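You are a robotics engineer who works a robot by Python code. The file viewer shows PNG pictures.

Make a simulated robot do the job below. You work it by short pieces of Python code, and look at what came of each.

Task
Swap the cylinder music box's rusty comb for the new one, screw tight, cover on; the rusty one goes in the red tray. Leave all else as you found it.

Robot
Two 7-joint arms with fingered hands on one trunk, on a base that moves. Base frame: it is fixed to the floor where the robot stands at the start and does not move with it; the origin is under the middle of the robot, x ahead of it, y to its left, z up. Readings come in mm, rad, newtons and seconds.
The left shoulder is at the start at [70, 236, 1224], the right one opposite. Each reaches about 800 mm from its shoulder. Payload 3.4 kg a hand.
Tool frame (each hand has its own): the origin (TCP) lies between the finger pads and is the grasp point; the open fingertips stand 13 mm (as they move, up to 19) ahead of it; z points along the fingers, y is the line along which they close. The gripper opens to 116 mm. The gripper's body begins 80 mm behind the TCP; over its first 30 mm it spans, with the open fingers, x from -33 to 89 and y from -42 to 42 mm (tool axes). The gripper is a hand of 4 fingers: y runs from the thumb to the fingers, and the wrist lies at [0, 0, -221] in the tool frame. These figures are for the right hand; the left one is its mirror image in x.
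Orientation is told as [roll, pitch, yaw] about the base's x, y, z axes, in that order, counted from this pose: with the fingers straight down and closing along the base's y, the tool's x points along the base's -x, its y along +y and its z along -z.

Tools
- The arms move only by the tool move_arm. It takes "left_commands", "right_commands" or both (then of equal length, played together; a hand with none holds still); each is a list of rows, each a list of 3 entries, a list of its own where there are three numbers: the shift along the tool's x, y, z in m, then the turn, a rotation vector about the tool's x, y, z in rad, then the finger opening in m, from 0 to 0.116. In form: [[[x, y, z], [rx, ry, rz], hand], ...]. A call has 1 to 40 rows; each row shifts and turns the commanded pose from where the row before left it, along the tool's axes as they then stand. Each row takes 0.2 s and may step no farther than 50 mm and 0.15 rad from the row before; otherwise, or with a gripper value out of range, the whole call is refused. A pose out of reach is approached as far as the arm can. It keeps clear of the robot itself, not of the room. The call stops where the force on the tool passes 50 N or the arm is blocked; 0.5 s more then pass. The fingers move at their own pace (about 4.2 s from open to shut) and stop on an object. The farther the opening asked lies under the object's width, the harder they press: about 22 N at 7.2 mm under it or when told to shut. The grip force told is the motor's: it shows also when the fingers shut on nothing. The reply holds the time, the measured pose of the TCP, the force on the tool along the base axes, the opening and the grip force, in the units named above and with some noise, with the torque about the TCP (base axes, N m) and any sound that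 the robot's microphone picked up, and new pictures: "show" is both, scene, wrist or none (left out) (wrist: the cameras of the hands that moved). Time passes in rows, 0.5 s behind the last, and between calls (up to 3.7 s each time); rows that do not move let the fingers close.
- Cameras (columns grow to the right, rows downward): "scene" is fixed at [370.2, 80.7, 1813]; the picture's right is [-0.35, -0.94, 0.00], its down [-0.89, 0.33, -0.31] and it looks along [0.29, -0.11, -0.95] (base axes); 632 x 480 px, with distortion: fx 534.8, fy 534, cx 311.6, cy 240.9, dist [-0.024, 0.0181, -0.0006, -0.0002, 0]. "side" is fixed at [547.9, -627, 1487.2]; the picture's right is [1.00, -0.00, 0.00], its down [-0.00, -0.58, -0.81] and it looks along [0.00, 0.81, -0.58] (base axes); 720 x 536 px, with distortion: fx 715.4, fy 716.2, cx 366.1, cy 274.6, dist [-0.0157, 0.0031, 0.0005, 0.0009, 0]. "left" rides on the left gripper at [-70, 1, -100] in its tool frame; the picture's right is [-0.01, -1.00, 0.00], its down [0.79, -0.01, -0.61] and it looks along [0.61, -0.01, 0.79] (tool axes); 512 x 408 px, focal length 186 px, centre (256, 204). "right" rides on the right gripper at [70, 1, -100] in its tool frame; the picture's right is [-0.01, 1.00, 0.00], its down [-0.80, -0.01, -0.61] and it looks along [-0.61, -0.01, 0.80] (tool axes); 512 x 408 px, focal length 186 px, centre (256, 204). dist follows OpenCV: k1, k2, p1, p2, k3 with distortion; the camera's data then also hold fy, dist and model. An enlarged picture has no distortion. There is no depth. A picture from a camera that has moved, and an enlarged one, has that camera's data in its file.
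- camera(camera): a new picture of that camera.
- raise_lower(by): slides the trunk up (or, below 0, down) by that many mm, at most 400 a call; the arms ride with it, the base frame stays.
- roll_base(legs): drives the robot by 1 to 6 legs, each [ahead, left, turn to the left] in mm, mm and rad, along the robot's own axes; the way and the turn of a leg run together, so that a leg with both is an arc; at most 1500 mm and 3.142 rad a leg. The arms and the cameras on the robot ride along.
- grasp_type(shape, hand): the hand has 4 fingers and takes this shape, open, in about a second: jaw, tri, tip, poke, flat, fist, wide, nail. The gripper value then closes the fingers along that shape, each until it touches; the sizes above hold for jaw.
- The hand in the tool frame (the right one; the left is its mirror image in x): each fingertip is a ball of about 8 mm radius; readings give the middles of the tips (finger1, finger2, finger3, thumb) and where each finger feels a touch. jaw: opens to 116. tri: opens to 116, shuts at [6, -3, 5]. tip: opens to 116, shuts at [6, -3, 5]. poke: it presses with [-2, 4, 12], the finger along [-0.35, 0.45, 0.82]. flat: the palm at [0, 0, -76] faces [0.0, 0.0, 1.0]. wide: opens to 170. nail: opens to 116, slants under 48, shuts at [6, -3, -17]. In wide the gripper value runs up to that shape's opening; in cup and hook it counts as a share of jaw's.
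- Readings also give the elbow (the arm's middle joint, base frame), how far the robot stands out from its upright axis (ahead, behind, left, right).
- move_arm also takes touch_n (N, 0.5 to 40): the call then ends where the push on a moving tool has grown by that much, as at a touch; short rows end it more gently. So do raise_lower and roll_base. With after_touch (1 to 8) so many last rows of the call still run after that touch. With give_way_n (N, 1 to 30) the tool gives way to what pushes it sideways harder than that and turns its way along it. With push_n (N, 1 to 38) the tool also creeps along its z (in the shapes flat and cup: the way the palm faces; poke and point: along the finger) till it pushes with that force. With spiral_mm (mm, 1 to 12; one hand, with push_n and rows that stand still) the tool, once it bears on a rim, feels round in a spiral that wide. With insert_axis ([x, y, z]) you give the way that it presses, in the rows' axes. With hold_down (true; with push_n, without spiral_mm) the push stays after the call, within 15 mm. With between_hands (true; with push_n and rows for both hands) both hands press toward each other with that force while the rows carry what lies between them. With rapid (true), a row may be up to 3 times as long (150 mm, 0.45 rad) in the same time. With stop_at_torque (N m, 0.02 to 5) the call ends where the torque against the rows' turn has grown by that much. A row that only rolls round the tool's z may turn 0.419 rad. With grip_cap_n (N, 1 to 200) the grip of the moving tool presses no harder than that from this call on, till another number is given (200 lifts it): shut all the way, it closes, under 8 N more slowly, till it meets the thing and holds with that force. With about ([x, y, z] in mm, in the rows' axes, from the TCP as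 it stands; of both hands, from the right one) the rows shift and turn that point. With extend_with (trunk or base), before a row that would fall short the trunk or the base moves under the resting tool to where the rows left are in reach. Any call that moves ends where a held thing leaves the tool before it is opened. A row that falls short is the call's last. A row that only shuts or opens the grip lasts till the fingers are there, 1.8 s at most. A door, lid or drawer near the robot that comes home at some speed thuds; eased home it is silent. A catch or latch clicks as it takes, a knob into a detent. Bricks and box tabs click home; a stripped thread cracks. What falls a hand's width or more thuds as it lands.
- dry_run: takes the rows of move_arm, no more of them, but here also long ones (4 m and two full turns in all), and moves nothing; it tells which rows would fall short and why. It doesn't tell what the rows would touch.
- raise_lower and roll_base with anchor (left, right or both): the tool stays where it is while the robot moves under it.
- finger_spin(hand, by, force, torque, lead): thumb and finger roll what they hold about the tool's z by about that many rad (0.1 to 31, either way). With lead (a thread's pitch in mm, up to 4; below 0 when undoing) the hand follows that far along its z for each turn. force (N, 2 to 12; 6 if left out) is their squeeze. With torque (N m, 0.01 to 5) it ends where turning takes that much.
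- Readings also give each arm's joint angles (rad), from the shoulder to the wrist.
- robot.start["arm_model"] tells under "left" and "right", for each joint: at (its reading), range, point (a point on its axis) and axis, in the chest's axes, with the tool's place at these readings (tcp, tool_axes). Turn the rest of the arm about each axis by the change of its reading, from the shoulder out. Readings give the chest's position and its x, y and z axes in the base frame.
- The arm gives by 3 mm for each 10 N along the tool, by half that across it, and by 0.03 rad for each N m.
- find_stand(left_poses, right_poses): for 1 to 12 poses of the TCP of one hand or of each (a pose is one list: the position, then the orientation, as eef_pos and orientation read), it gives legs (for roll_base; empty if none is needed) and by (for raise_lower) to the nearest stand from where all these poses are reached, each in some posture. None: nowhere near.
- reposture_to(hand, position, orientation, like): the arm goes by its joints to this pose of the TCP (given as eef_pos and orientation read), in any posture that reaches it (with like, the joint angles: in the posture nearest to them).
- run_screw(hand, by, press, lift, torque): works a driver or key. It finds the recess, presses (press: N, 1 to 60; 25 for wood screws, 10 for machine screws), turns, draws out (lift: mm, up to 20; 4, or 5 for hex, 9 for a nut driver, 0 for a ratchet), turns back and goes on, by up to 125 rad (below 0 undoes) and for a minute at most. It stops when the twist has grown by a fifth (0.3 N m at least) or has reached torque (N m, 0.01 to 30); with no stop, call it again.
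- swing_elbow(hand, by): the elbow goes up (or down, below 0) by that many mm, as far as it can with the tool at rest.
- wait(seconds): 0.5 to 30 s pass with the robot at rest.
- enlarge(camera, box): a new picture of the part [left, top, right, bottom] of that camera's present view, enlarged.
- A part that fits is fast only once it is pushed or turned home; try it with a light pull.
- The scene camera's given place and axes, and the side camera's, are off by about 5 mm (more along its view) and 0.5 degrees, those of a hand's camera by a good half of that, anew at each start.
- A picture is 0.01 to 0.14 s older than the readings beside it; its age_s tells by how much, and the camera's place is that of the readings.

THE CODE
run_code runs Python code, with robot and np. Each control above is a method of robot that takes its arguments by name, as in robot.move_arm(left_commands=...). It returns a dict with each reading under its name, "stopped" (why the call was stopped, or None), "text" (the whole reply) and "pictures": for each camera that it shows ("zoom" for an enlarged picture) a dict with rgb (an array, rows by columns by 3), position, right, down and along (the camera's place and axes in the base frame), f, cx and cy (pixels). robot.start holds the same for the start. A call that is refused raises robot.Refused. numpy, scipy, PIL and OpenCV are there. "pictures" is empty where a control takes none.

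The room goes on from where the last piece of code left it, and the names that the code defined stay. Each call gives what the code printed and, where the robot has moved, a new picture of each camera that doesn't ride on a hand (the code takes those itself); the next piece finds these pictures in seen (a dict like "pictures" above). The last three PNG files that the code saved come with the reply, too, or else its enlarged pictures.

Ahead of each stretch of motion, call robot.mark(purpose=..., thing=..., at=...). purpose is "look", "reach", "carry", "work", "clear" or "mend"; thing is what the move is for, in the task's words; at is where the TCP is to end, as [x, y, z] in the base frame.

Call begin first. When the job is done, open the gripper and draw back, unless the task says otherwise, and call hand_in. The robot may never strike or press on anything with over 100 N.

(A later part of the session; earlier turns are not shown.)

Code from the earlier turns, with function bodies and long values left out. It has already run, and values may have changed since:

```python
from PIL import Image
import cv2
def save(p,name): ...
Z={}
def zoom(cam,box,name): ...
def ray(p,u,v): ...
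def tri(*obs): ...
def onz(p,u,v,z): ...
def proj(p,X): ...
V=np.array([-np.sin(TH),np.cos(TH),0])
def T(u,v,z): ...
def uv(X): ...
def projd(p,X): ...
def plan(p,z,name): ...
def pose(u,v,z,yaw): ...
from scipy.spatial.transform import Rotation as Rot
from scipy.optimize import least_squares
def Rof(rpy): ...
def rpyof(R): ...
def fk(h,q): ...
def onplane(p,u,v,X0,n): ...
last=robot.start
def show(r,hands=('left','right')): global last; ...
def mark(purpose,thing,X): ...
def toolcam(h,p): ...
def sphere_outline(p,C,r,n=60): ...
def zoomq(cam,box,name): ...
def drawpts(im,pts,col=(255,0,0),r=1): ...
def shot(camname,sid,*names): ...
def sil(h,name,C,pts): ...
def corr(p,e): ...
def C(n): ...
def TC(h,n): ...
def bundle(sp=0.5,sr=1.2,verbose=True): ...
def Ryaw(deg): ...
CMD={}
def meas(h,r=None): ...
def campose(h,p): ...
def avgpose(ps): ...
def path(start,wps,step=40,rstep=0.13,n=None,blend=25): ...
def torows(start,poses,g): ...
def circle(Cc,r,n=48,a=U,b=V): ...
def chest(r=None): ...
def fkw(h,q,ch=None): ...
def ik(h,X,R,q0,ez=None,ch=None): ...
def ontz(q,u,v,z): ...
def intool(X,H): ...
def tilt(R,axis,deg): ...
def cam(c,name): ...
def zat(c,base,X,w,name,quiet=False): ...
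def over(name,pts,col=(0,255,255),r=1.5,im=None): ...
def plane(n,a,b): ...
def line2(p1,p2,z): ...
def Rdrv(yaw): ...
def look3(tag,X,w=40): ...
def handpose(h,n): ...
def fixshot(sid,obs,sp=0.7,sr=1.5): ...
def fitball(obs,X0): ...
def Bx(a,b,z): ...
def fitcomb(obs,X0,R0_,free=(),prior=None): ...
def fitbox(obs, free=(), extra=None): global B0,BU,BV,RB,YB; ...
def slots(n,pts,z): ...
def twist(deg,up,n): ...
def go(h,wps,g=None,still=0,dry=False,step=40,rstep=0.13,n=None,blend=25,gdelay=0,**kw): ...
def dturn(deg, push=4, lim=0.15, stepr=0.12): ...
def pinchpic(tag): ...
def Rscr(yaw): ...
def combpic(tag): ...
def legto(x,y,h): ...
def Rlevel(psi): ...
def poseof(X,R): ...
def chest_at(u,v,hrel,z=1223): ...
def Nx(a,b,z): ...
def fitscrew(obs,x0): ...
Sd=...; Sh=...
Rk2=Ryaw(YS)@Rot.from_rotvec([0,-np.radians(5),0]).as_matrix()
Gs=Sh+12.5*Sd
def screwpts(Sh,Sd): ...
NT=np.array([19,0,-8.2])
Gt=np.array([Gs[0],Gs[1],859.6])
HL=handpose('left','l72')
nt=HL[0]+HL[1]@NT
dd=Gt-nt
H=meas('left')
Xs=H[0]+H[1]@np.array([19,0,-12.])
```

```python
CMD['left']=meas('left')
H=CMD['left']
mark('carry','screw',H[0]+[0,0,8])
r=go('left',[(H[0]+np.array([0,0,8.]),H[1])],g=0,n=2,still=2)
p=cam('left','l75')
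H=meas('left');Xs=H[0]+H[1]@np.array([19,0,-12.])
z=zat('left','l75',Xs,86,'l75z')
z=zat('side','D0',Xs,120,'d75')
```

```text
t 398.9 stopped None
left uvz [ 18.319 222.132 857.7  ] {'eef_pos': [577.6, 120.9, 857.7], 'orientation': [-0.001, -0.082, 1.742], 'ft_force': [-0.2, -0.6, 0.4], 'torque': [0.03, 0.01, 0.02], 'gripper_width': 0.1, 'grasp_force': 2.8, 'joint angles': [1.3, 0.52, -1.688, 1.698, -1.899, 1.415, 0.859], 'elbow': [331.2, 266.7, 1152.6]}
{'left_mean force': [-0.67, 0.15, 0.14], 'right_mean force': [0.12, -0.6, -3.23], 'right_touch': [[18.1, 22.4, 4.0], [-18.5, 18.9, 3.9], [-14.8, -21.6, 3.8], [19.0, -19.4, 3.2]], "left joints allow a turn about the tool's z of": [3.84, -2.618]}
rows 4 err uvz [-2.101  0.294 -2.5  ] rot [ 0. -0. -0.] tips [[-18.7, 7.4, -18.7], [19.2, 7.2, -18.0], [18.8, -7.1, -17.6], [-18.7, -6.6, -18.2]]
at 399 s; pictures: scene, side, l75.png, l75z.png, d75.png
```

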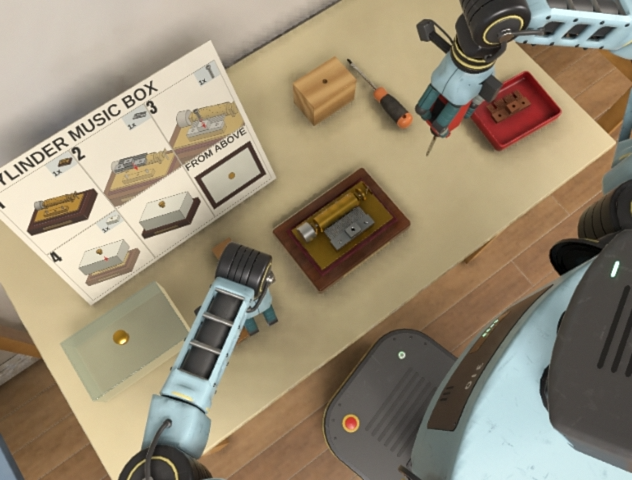

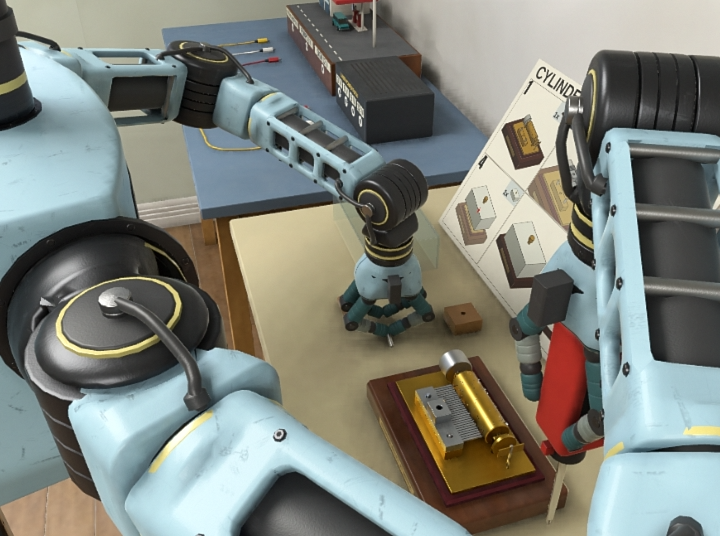

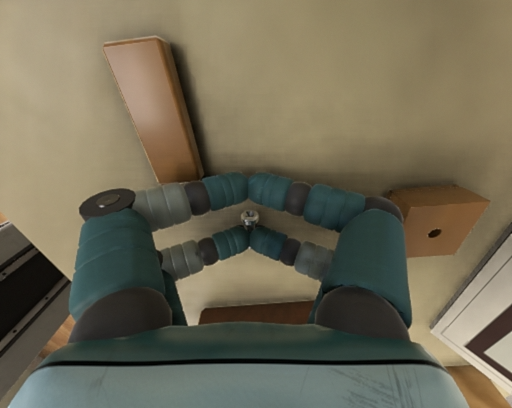

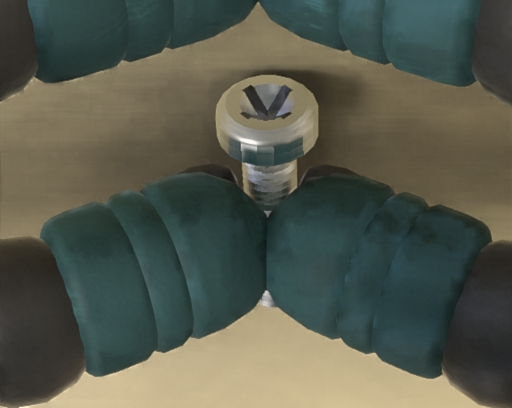

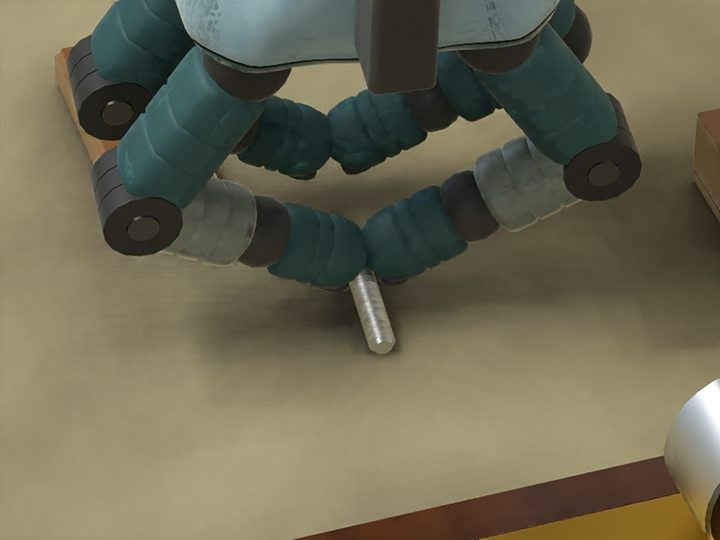

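```python
def sheetof(names,out,w=640,cols=3):
    ims=[]
    for n in names:
        im=Image.open(n+'.png').convert('RGB');h=int(w*0.77);im=im.resize((w,int(w*im.size[1]/im.size[0])));c=Image.new('RGB',(w,h+20));c.paste(im,(0,0));ImageDraw.Draw(c).text((5,5),n,fill=(255,255,0));ims.append(c)
    rows=(len(ims)+cols-1)//cols;S=Image.new('RGB',(w*cols,ims[0].size[1]*rows))
    for i,c in enumerate(ims):S.paste(c,((i%cols)*w,(i//cols)*c.size[1]))
    S.save(out)
from PIL import ImageDraw
sheetof(['l25z','d25','l27z','d27','l29z','d29'],'o1.png')
sheetof(['l48z','d48','l49z','d49','l51z','d51'],'o2.png')
sheetof(['l33z','d33','r33z','l72z','d72','d73'],'o3.png')
```

```text
at 399 s; pictures: o1.png, o2.png, o3.png
```

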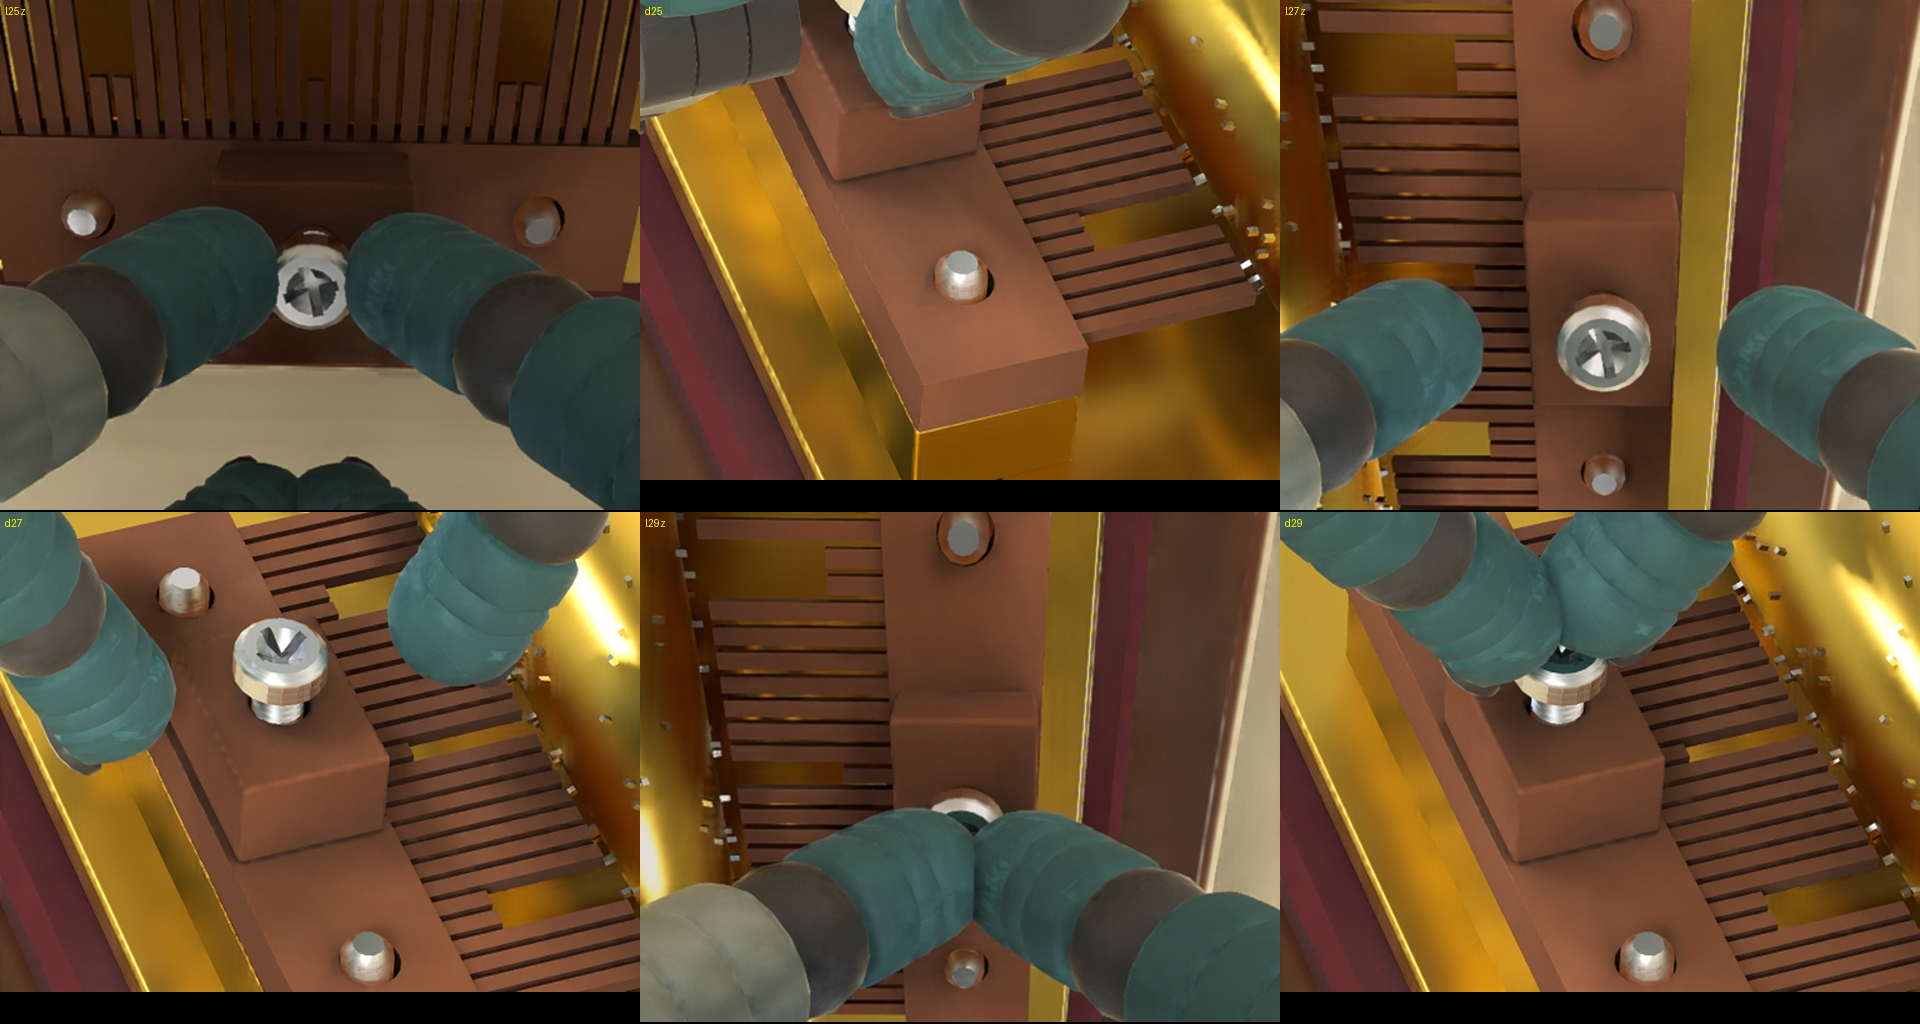

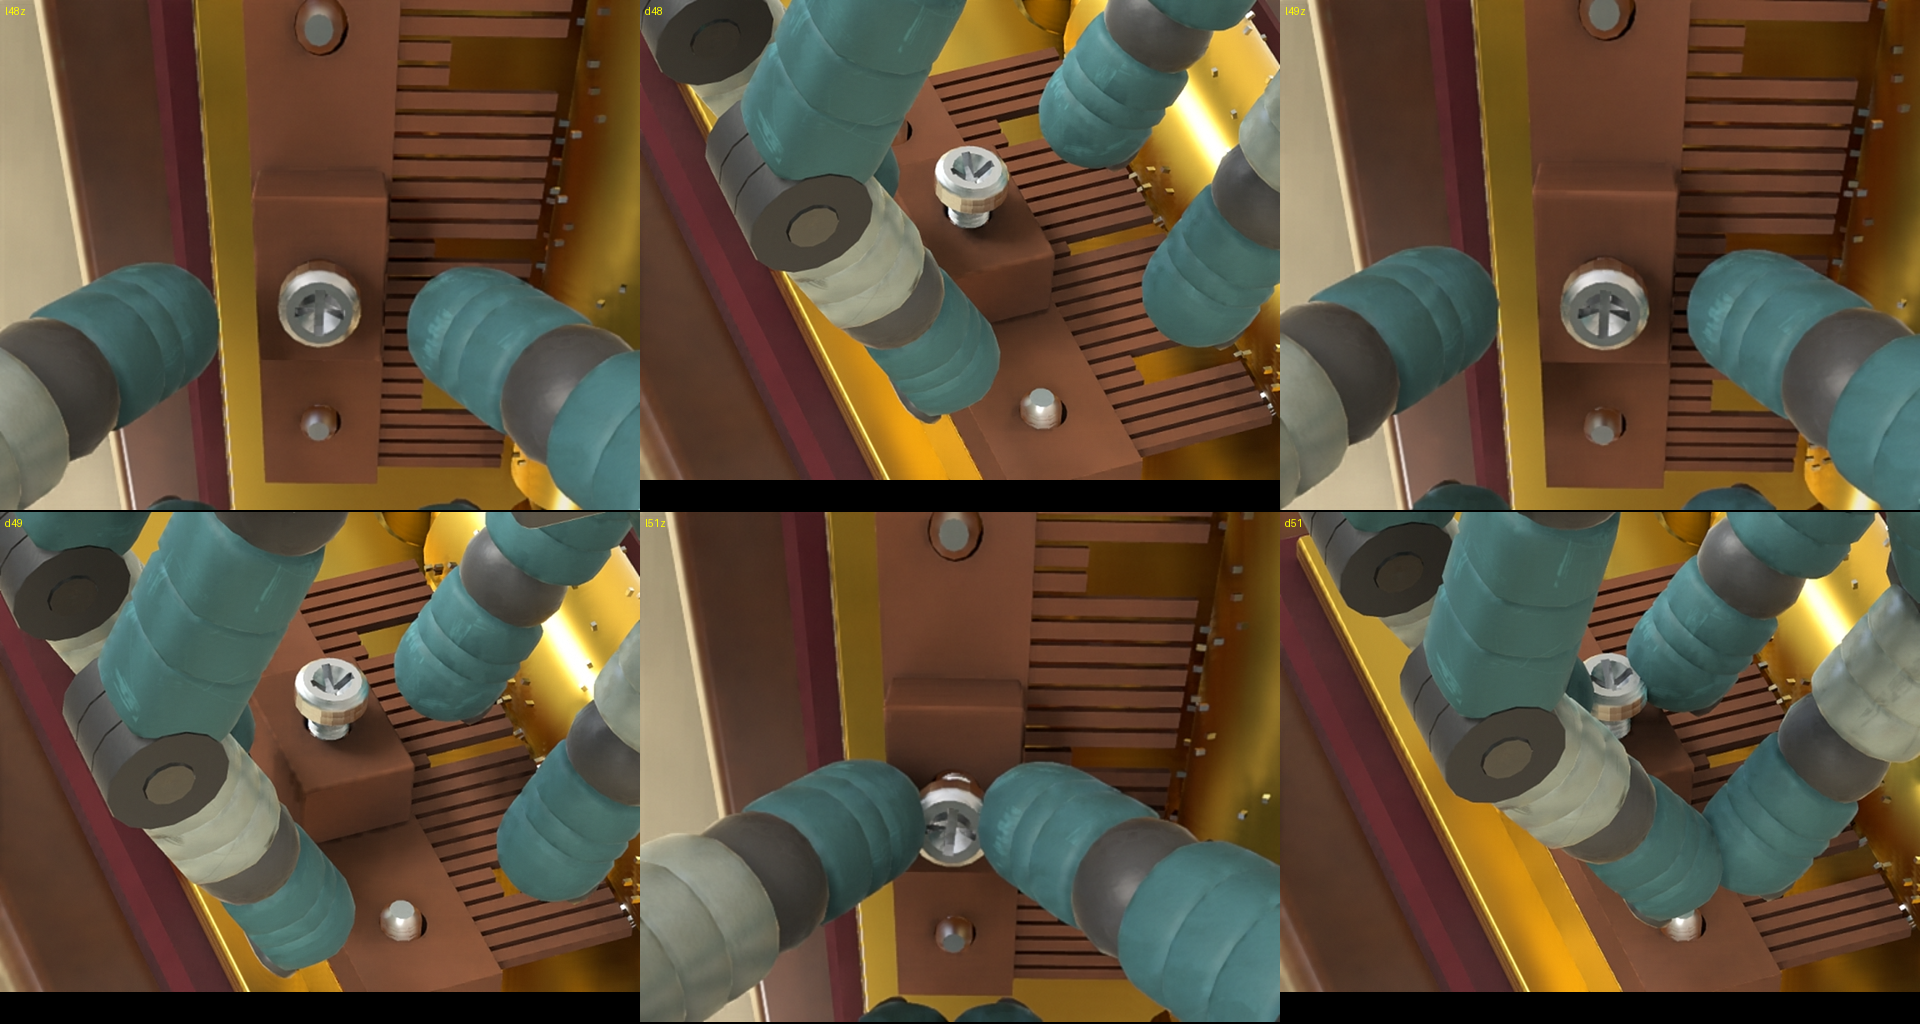

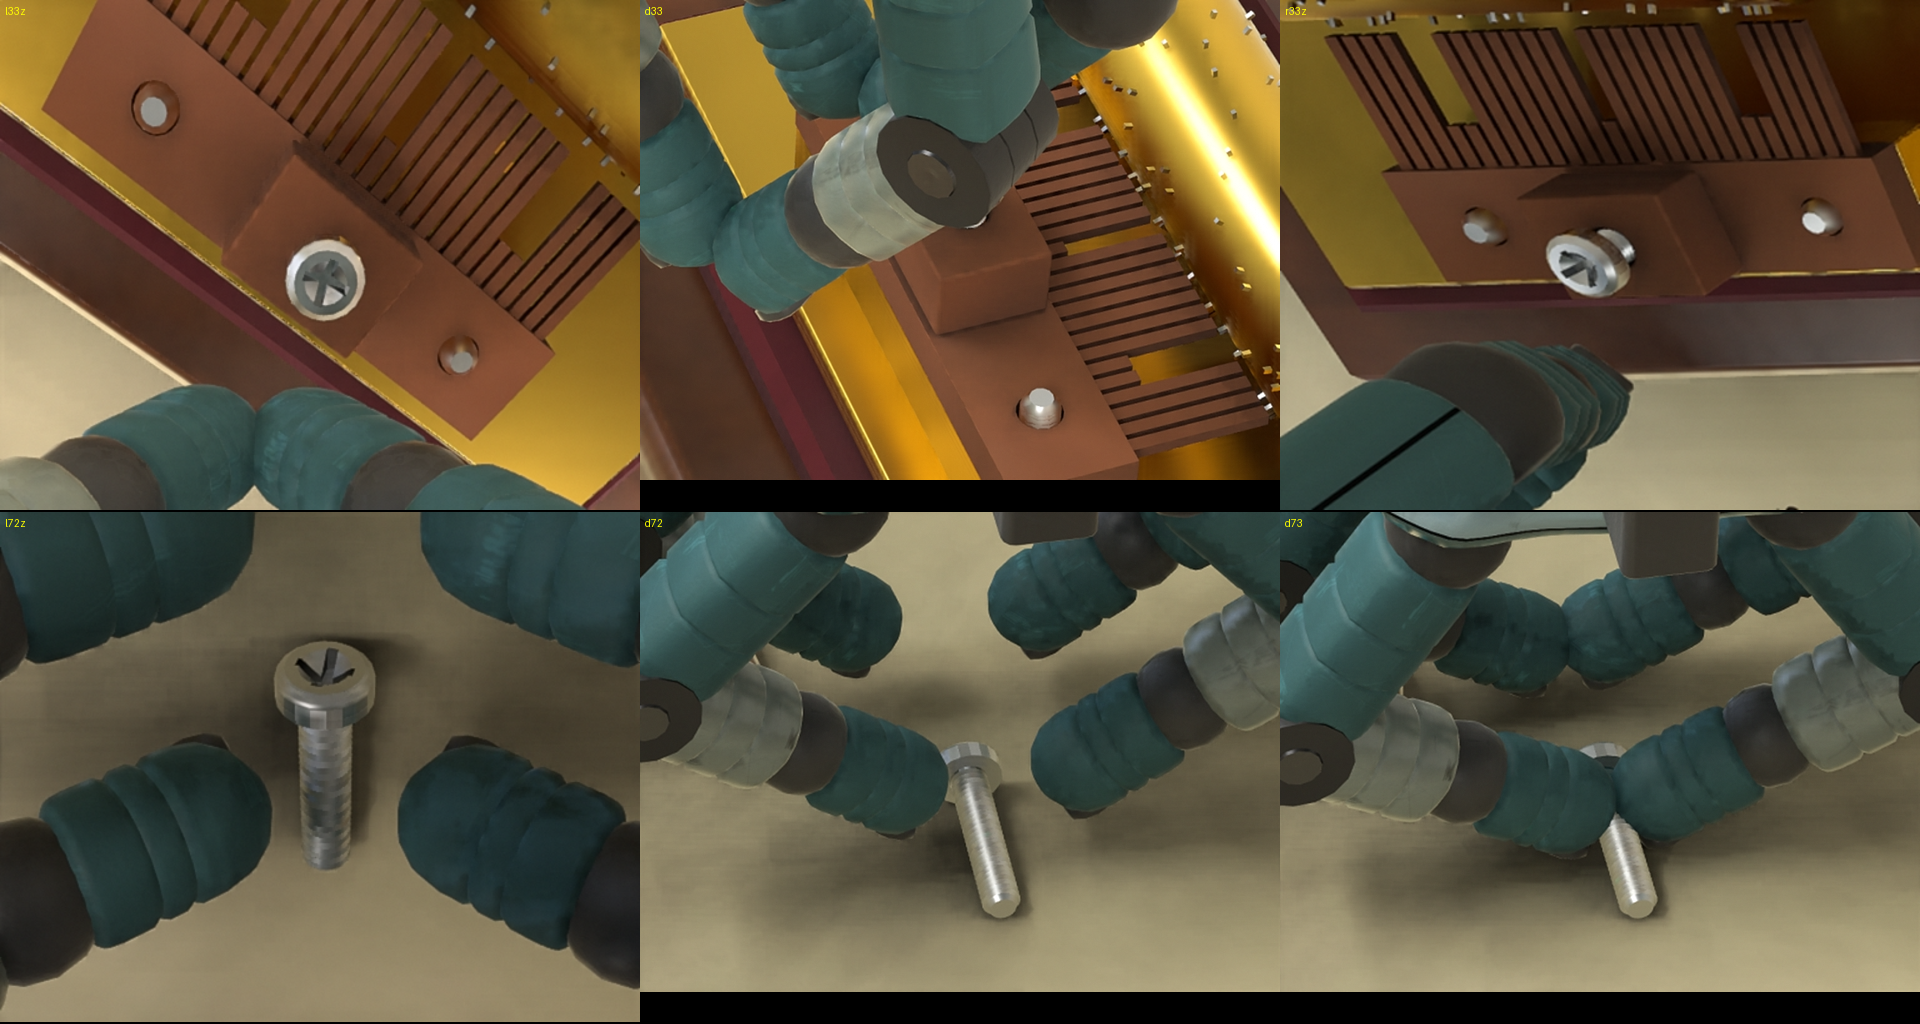

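```python
def up(name,box,k,out,grid=10):
    im=Z[name]['rgb'][box[1]:box[3],box[0]:box[2]]
    im=cv2.resize(im,None,fx=k,fy=k,interpolation=cv2.INTER_CUBIC)
    for x in range((box[0]//grid+1)*grid,box[2],grid):
        X=int((x-box[0]+0.5)*k);cv2.line(im,(X,0),(X,8),(255,255,0),1)
        if x%(2*grid)==0:cv2.putText(im,str(x),(X-12,20),0,0.4,(255,255,0),1)
    for y in range((box[1]//grid+1)*grid,box[3],grid):
        Y=int((y-box[1]+0.5)*k);cv2.line(im,(0,Y),(8,Y),(255,255,0),1)
        if y%(2*grid)==0:cv2.putText(im,str(y),(10,Y+4),0,0.4,(255,255,0),1)
    if out:Image.fromarray(im).save(out)
    return im
up('l75z',(190,50,350,220),6,'o1.png')
up('l72z',(190,85,340,305),5,'o2.png')
up('d72',(310,245,450,470),5,'o3.png')
```

```text
at 399 s; pictures: o1.png, o2.png, o3.png
```

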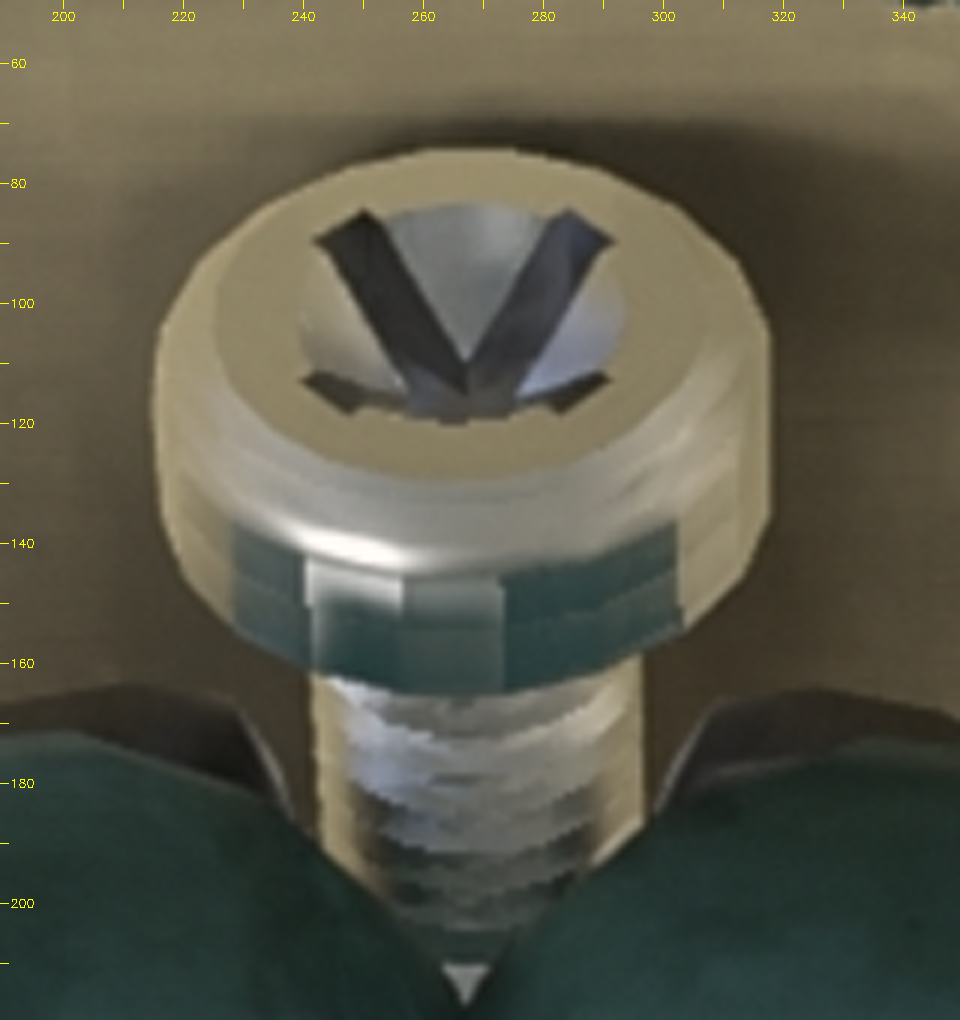

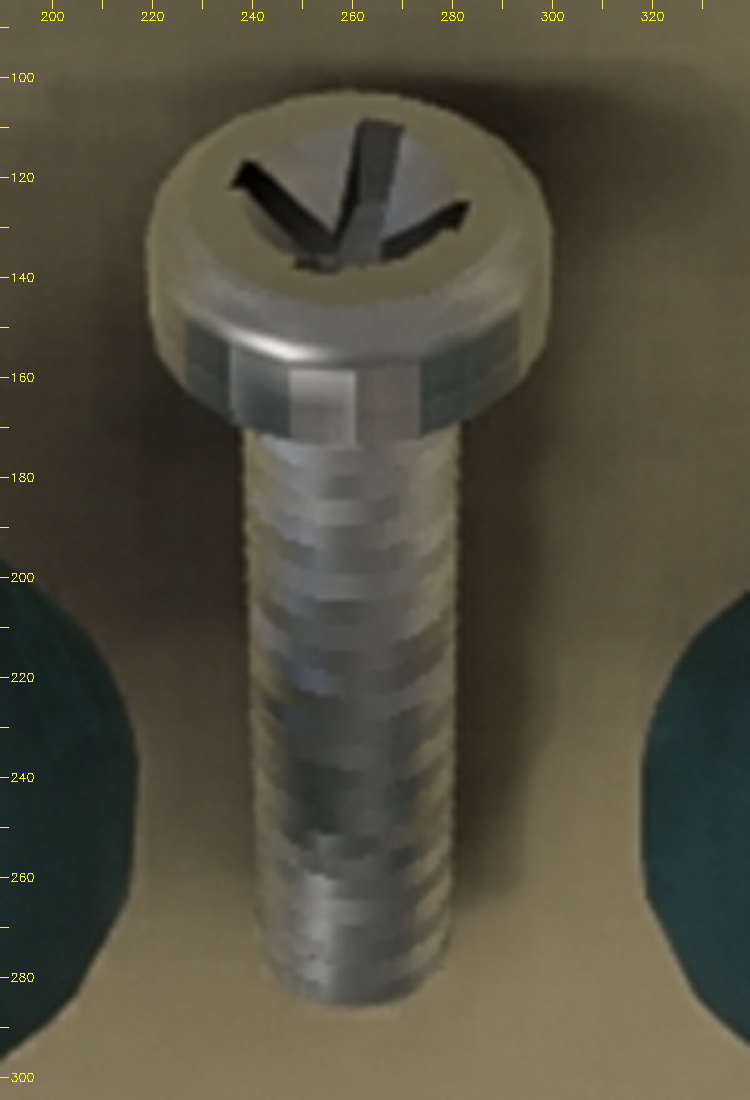

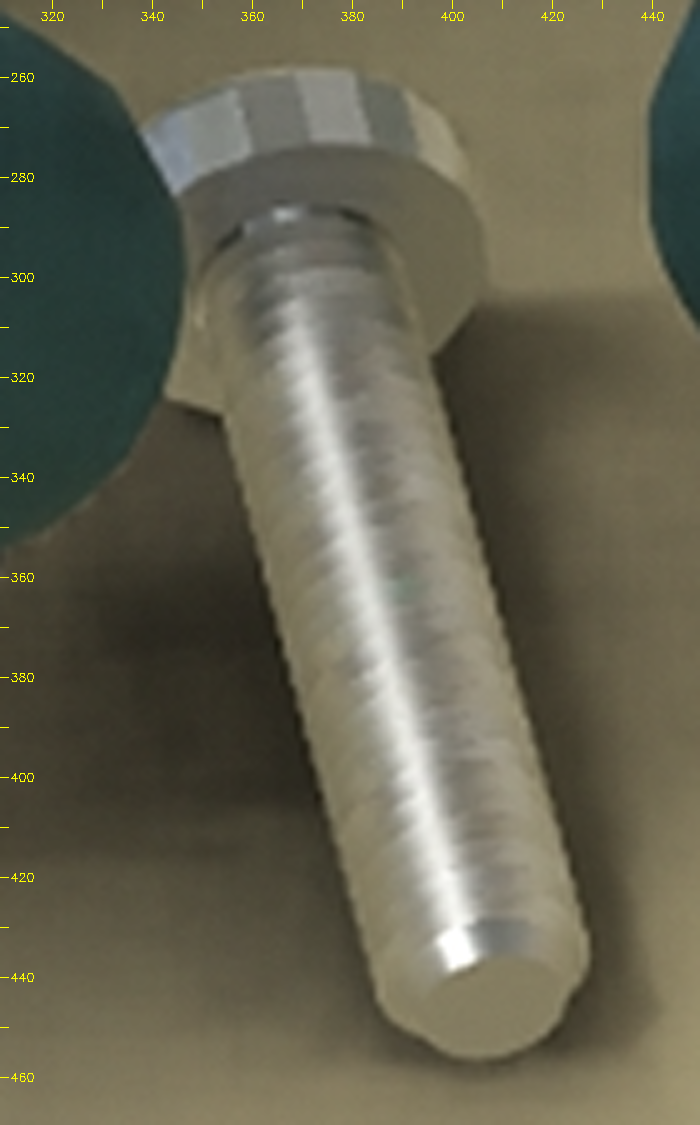

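```python
q72=TC('left','l72z');q74=TC('left','l74z');q75=TC('left','l75z')
print('ball inner edges l72', onplane(q72,217,250,np.array([19,0,0.]),np.array([1,0,0.])),onplane(q72,317.5,250,np.array([19,0,0.]),np.array([1,0,0.])))
print('ball meet l74', onplane(q74,254,243,np.array([19,0,0.]),np.array([1,0,0.])))
print('ball meet l75', onplane(q75,267,253.5,np.array([19,0,0.]),np.array([1,0,0.])))
for q,u,v,w,n in ((q72,259.5,123.5,81,'72'),(q75,266,101.5,103,'75')):
    for z in (-14,-13,-12,-10,-9,-8,-7):
        X=ontz(q,u,v,z);d=(X+[2.8,0,0]-q['position'])@q['along'];print(n,X,w*d/q['f'])
up('l74z',(180,80,340,250),6,'o1.png')
up('l75z',(100,150,440,390),3,'o2.png',20)
up('d75',(250,180,480,370),4,'o3.png',20)
```

```text
ball inner edges l72 [ 19.      7.024 -16.822] [ 19.     -6.459 -16.696]
ball meet l74 [ 19.      0.115 -18.086]
ball meet l75 [ 19.      0.008 -17.533]
72 [ -0.763   1.197 -14.   ] 10.108973350120804
72 [  0.069   1.236 -13.   ] 10.231198329164226
72 [  0.901   1.276 -12.   ] 10.353423308207644
72 [  2.566   1.355 -10.   ] 10.597873266294489
72 [ 3.398  1.394 -9.   ] 10.720098245337908
72 [ 4.23   1.434 -8.   ] 10.842323224381328
72 [ 5.062  1.473 -7.   ] 10.96454820342475
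75 [  1.116   0.106 -14.   ] 10.18747000952522
75 [  1.971   0.132 -13.   ] 10.3106651406428
75 [  2.827   0.158 -12.   ] 10.433860271760379
75 [  4.537   0.211 -10.   ] 10.680250533995533
75 [ 5.392  0.237 -9.   ] 10.803445665113111
75 [ 6.248  0.263 -8.   ] 10.92664079623069
75 [ 7.103  0.289 -7.   ] 11.049835927348266
at 399 s; pictures: o1.png, o2.png, o3.png
```

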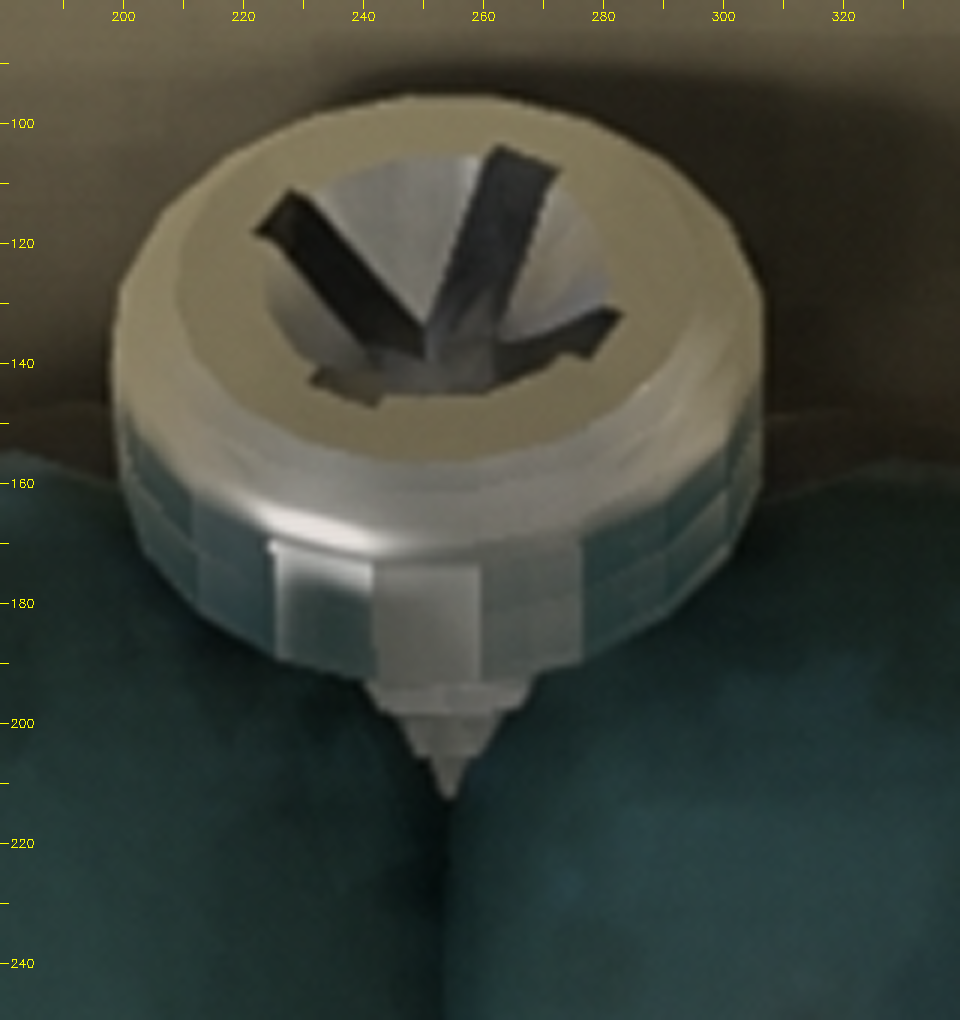

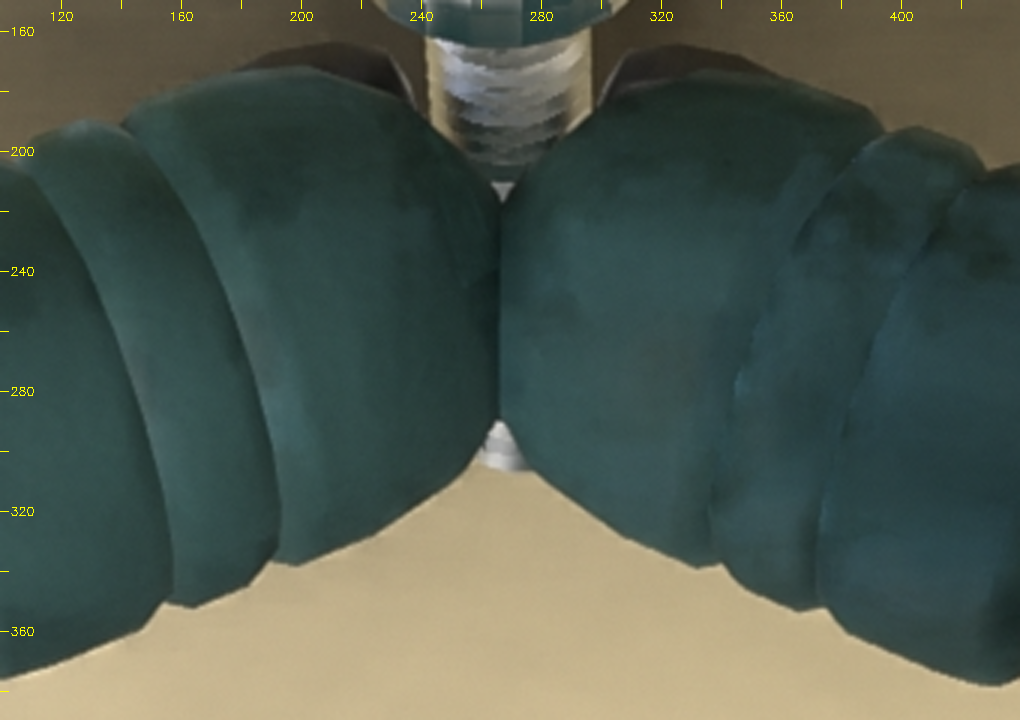

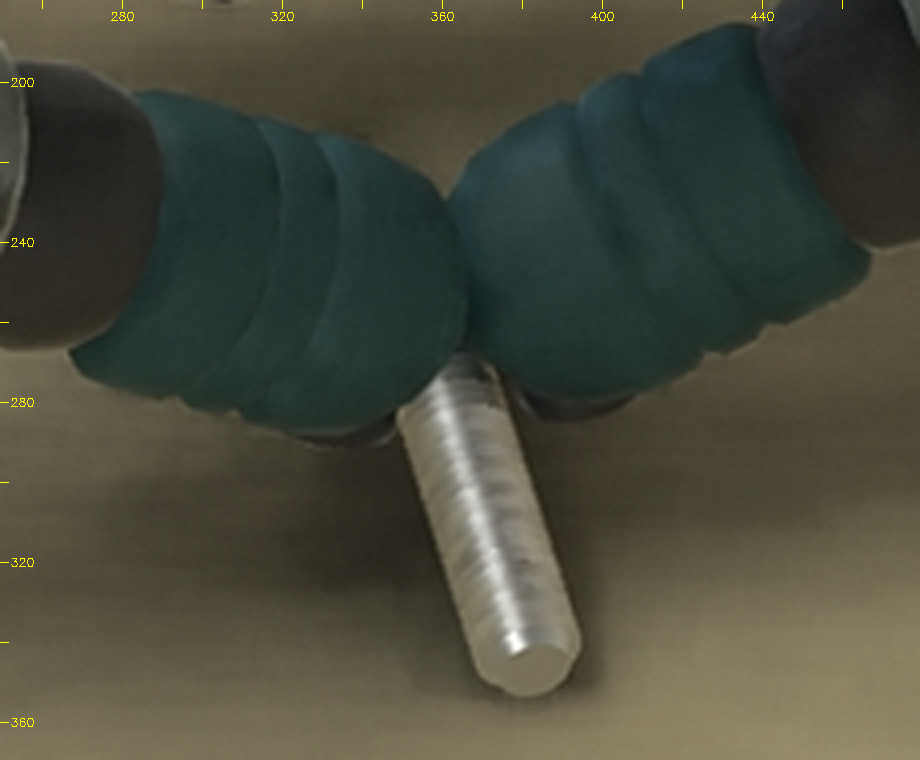

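```python
for z in (-15,-14,-13,-12,-11,-10):
    X=ontz(q74,252.5,126,z);d=(X+[2.8,0,0]-q74['position'])@q74['along'];print('74',X,109*d/q74['f'])
# side camera: ball contact point and tip end, to get hand-relative numbers from the other side
H=meas('left')
Bc=H[0]+H[1]@np.array([19,0,-17.7])
print('ball in d75',projd(C('d75'),Bc))
Xt=onz(C('d75'),382.5,346.5,862.4);print('tip',uv(Xt),intool(Xt,H))
print('tip in l75z',ontz(q75,270,306.5,-10.5))
Xu=onz(C('d72'),372,300,865);Xt2=onz(C('d72'),407,445.5,862.4);print(uv(Xu),uv(Xt2),np.linalg.norm(Xu-Xt2))
print(uv(H[0]+H[1]@np.array([-19-10.2,0,-18.5])))
print(last['left_fingertips'])
```

```text
74 [  5.443   0.266 -15.   ] 10.888261300032175
74 [  6.363   0.295 -14.   ] 11.021603800166831
74 [  7.282   0.323 -13.   ] 11.154946300301486
74 [  8.202   0.352 -12.   ] 11.288288800436142
74 [  9.122   0.38  -11.   ] 11.421631300570798
74 [ 10.042   0.408 -10.   ] 11.554973800705453
ball in d75 [358.382 250.094]
tip [ 15.476 181.807 862.4  ] [39.873 -1.601 -7.991]
tip in l75z [ 36.24   -0.129 -10.5  ]
[ 20.182 209.427 865.   ] [ 16.259 181.513 862.4  ] 28.307719075226718
[ 21.323 249.555 878.53 ]
[[-18.7, 7.4, -18.7], [19.2, 7.2, -18.0], [18.8, -7.1, -17.6], [-18.7, -6.6, -18.2]]
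at 399 s; pictures: none, as the robot has not moved
```

```python
H=avgpose([meas('left'),handpose('left','l75z'),handpose('left','l75')])
CMD['left']=H
Hc=H[0]+H[1]@np.array([9.7,0.3,-7.0])   # head rim centre
Rk3=H[1]@Rot.from_rotvec([0,-np.radians(2),0]).as_matrix()
Xg=Hc-Rk3@np.array([19,0,-11.0])
print(uv(Hc),uv(Xg),Rk3[:,0])
mark('mend','screw',Xg)
Xa=Xg+np.array([0,0,4.])
r=go('left',[(Xa,Rk3),(Xg,Rk3)],g=14,n=5,blend=2,still=2)
p=cam('left','l76')
H=meas('left');Xs=H[0]+H[1]@np.array([21,0,-13.])
z=zat('left','l76',Xs,86,'l76z')
z=zat('side','D0',Xs,120,'d76')
```

```text
[ 17.768 210.992 864.181] [ 19.955 231.023 855.463] [ 0.17  -0.979 -0.116]
t 400.4 stopped None
left uvz [ 20.501 231.494 857.1  ] {'eef_pos': [577.1, 130.5, 857.1], 'orientation': [0.003, -0.119, 1.743], 'ft_force': [0.1, 0.2, 0.1], 'torque': [-0.05, 0.02, 0.01], 'gripper_width': 14.1, 'grasp_force': 0.1, 'joint angles': [1.307, 0.518, -1.702, 1.688, -1.916, 1.435, 0.857], 'elbow': [332.8, 265.3, 1154.9]}
{'left_mean force': [-0.31, -0.09, -0.02], 'right_mean force': [0.35, -0.71, -3.24], 'right_touch': [[18.1, 22.7, 4.2], [-18.4, 18.3, 3.7], [-15.6, -22.7, 4.2], [19.2, -20.3, 3.1]], "left joints allow a turn about the tool's z of": [3.84, -2.618]}
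rows 7 err uvz [0.546 0.471 1.637] rot [2.056 2.944 0.479] tips [[-18.9, 15.3, -16.8], [19.6, 15.2, -16.8], [17.9, -15.6, -17.5], [-19.2, -15.2, -16.9]]
at 400 s; pictures: scene, side, l76.png, l76z.png, d76.png
```

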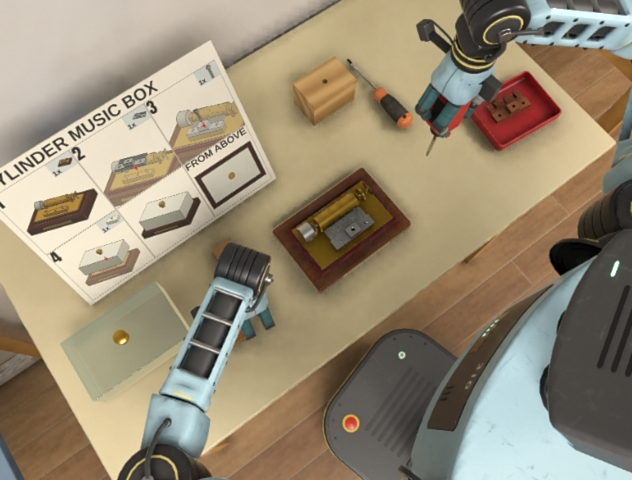

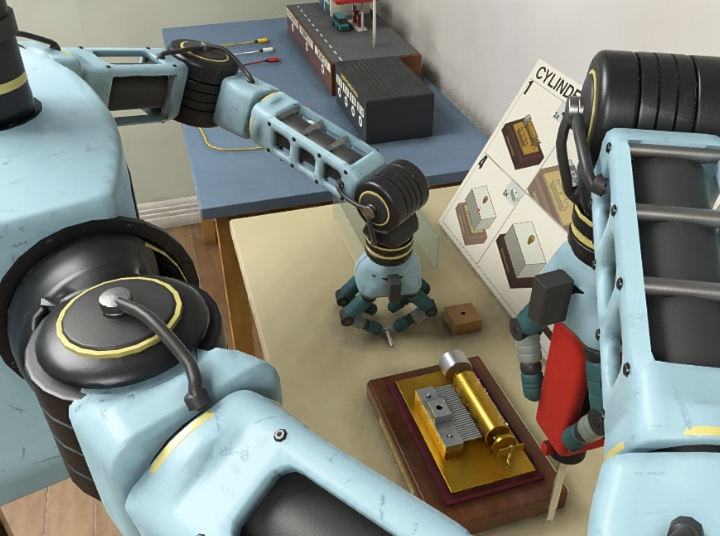

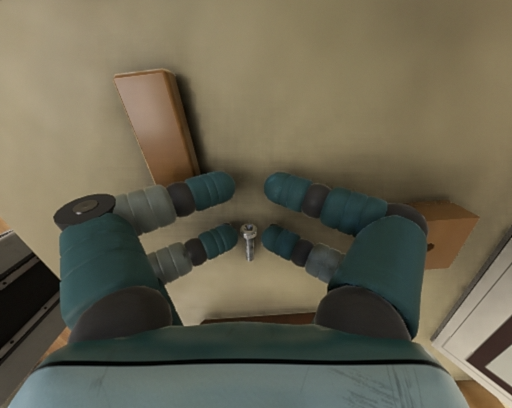

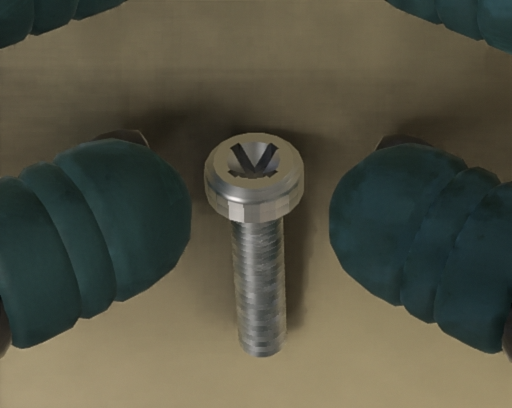

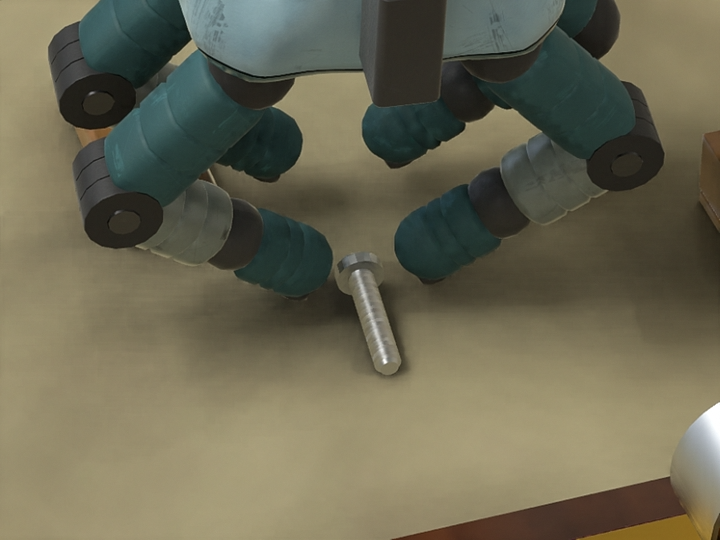

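```python
up('l76z',(90,110,420,370),3,'o1.png',10)
up('d76',(280,200,450,390),5,'o2.png',10)
q=TC('left','l76z')
for z in (-12,-11,-10,-9,-8):
    X=ontz(q,254,156.5,z);d=(X+[2.8,0,0]-q['position'])@q['along'];print(X,100*d/q['f'])
```

```text
[ 13.773   0.855 -12.   ] 10.734374904336859
[ 14.76    0.889 -11.   ] 10.861229047713044
[ 15.746   0.924 -10.   ] 10.988083191089226
[16.733  0.958 -9.   ] 11.11493733446541
[17.719  0.993 -8.   ] 11.241791477841593
at 400 s; pictures: o1.png, o2.png
```

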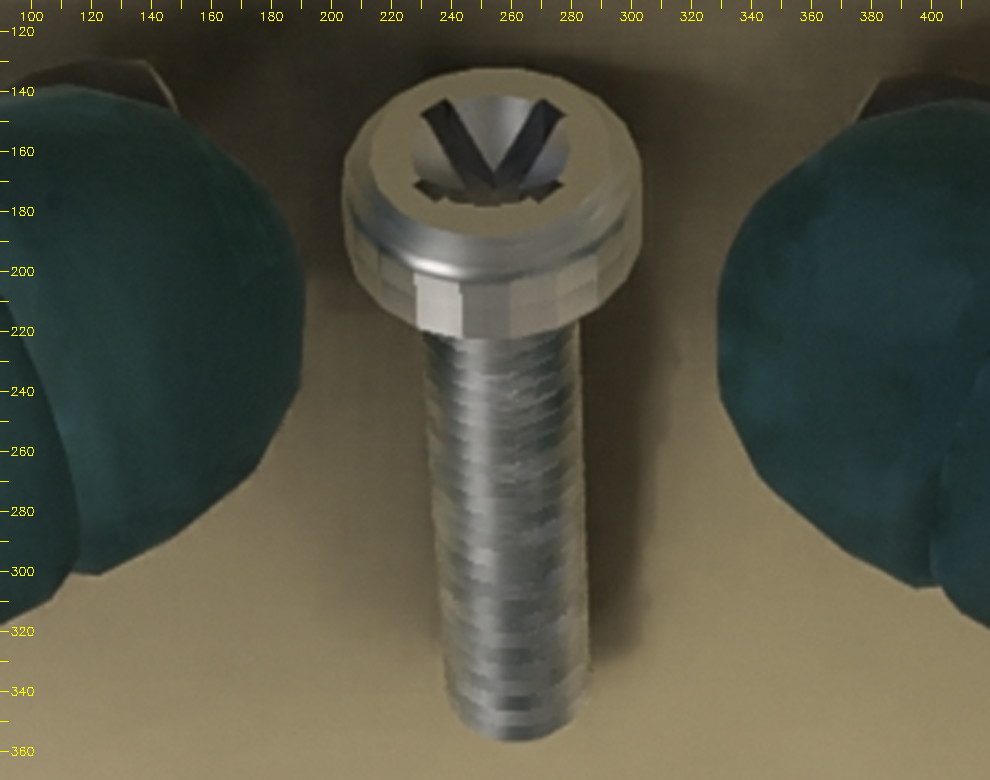

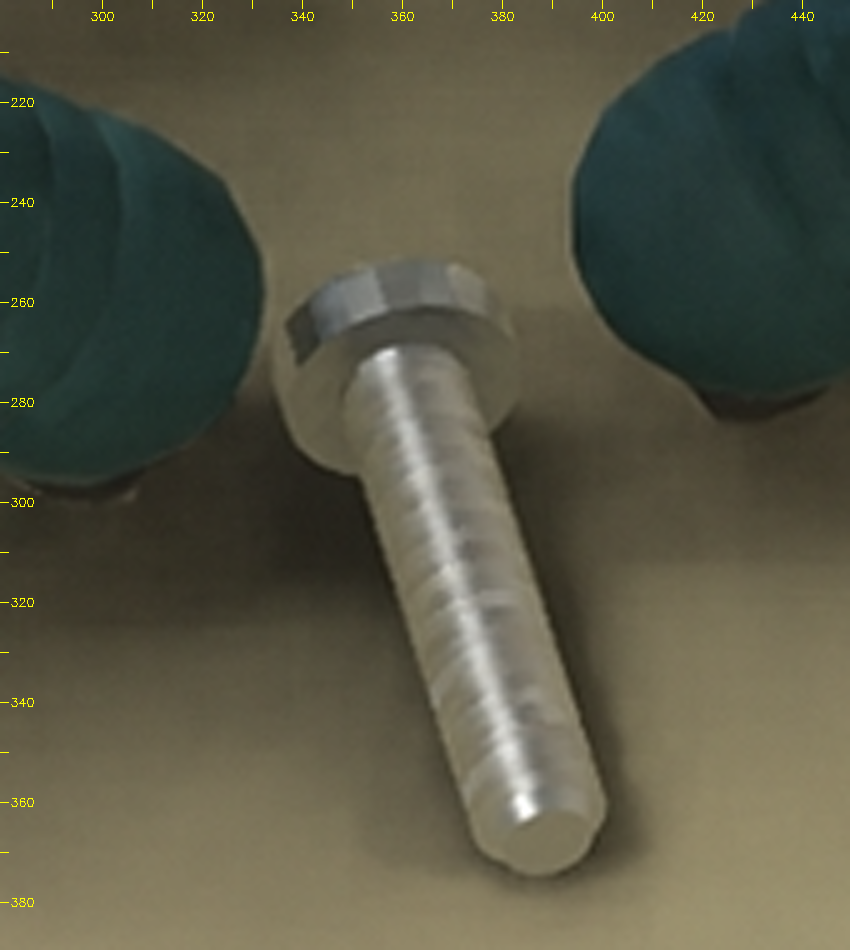

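```python
H=handpose('left','l76z')
Bm,e=tri((C('l76z'),260,222),(C('d76'),363.3,250.2));print(intool(Bm,H),e)
def f(x):
    d=x[3:6]/np.linalg.norm(x[3:6])
    return np.r_[projd(C('l76z'),x[:3])-[253.5,160]-(projd(C('l76z'),Bm)-[260,222]),
                 projd(C('d76'),x[:3]+4.4*d)-[360,278.5]-(projd(C('d76'),Bm)-[363.3,250.2]),
                 projd(C('d76'),x[:3]+x[6]*d)-[388.3,367.5]-(projd(C('d76'),Bm)-[363.3,250.2]),
                 projd(C('l76z'),x[:3]+x[6]*d)-[262.5,345]-(projd(C('l76z'),Bm)-[260,222]),np.linalg.norm(x[3:6])-1]
s=least_squares(f,np.r_[Bm,H[1][:,0],31]);print(s.fun)
print('head top rel. balls (tool axes)',H[1].T@(s.x[:3]-Bm),'dir',H[1].T@s.x[3:6],'len',s.x[6], 'uv',uv(s.x[:3]),s.x[3:6])
```

```text
[ 18.743   0.115 -16.696] [0.0, 0.0]
[-0.2   -0.04   0.483 -0.047  0.328 -0.032 -0.223 -0.036  0.   ]
head top rel. balls (tool axes) [-2.254  0.87   6.903] dir [ 0.999 -0.027 -0.017] len 32.097901009584106 uv [ 18.107 213.646 865.638] [ 0.196 -0.975 -0.102]
at 400 s; pictures: none, as the robot has not moved
```

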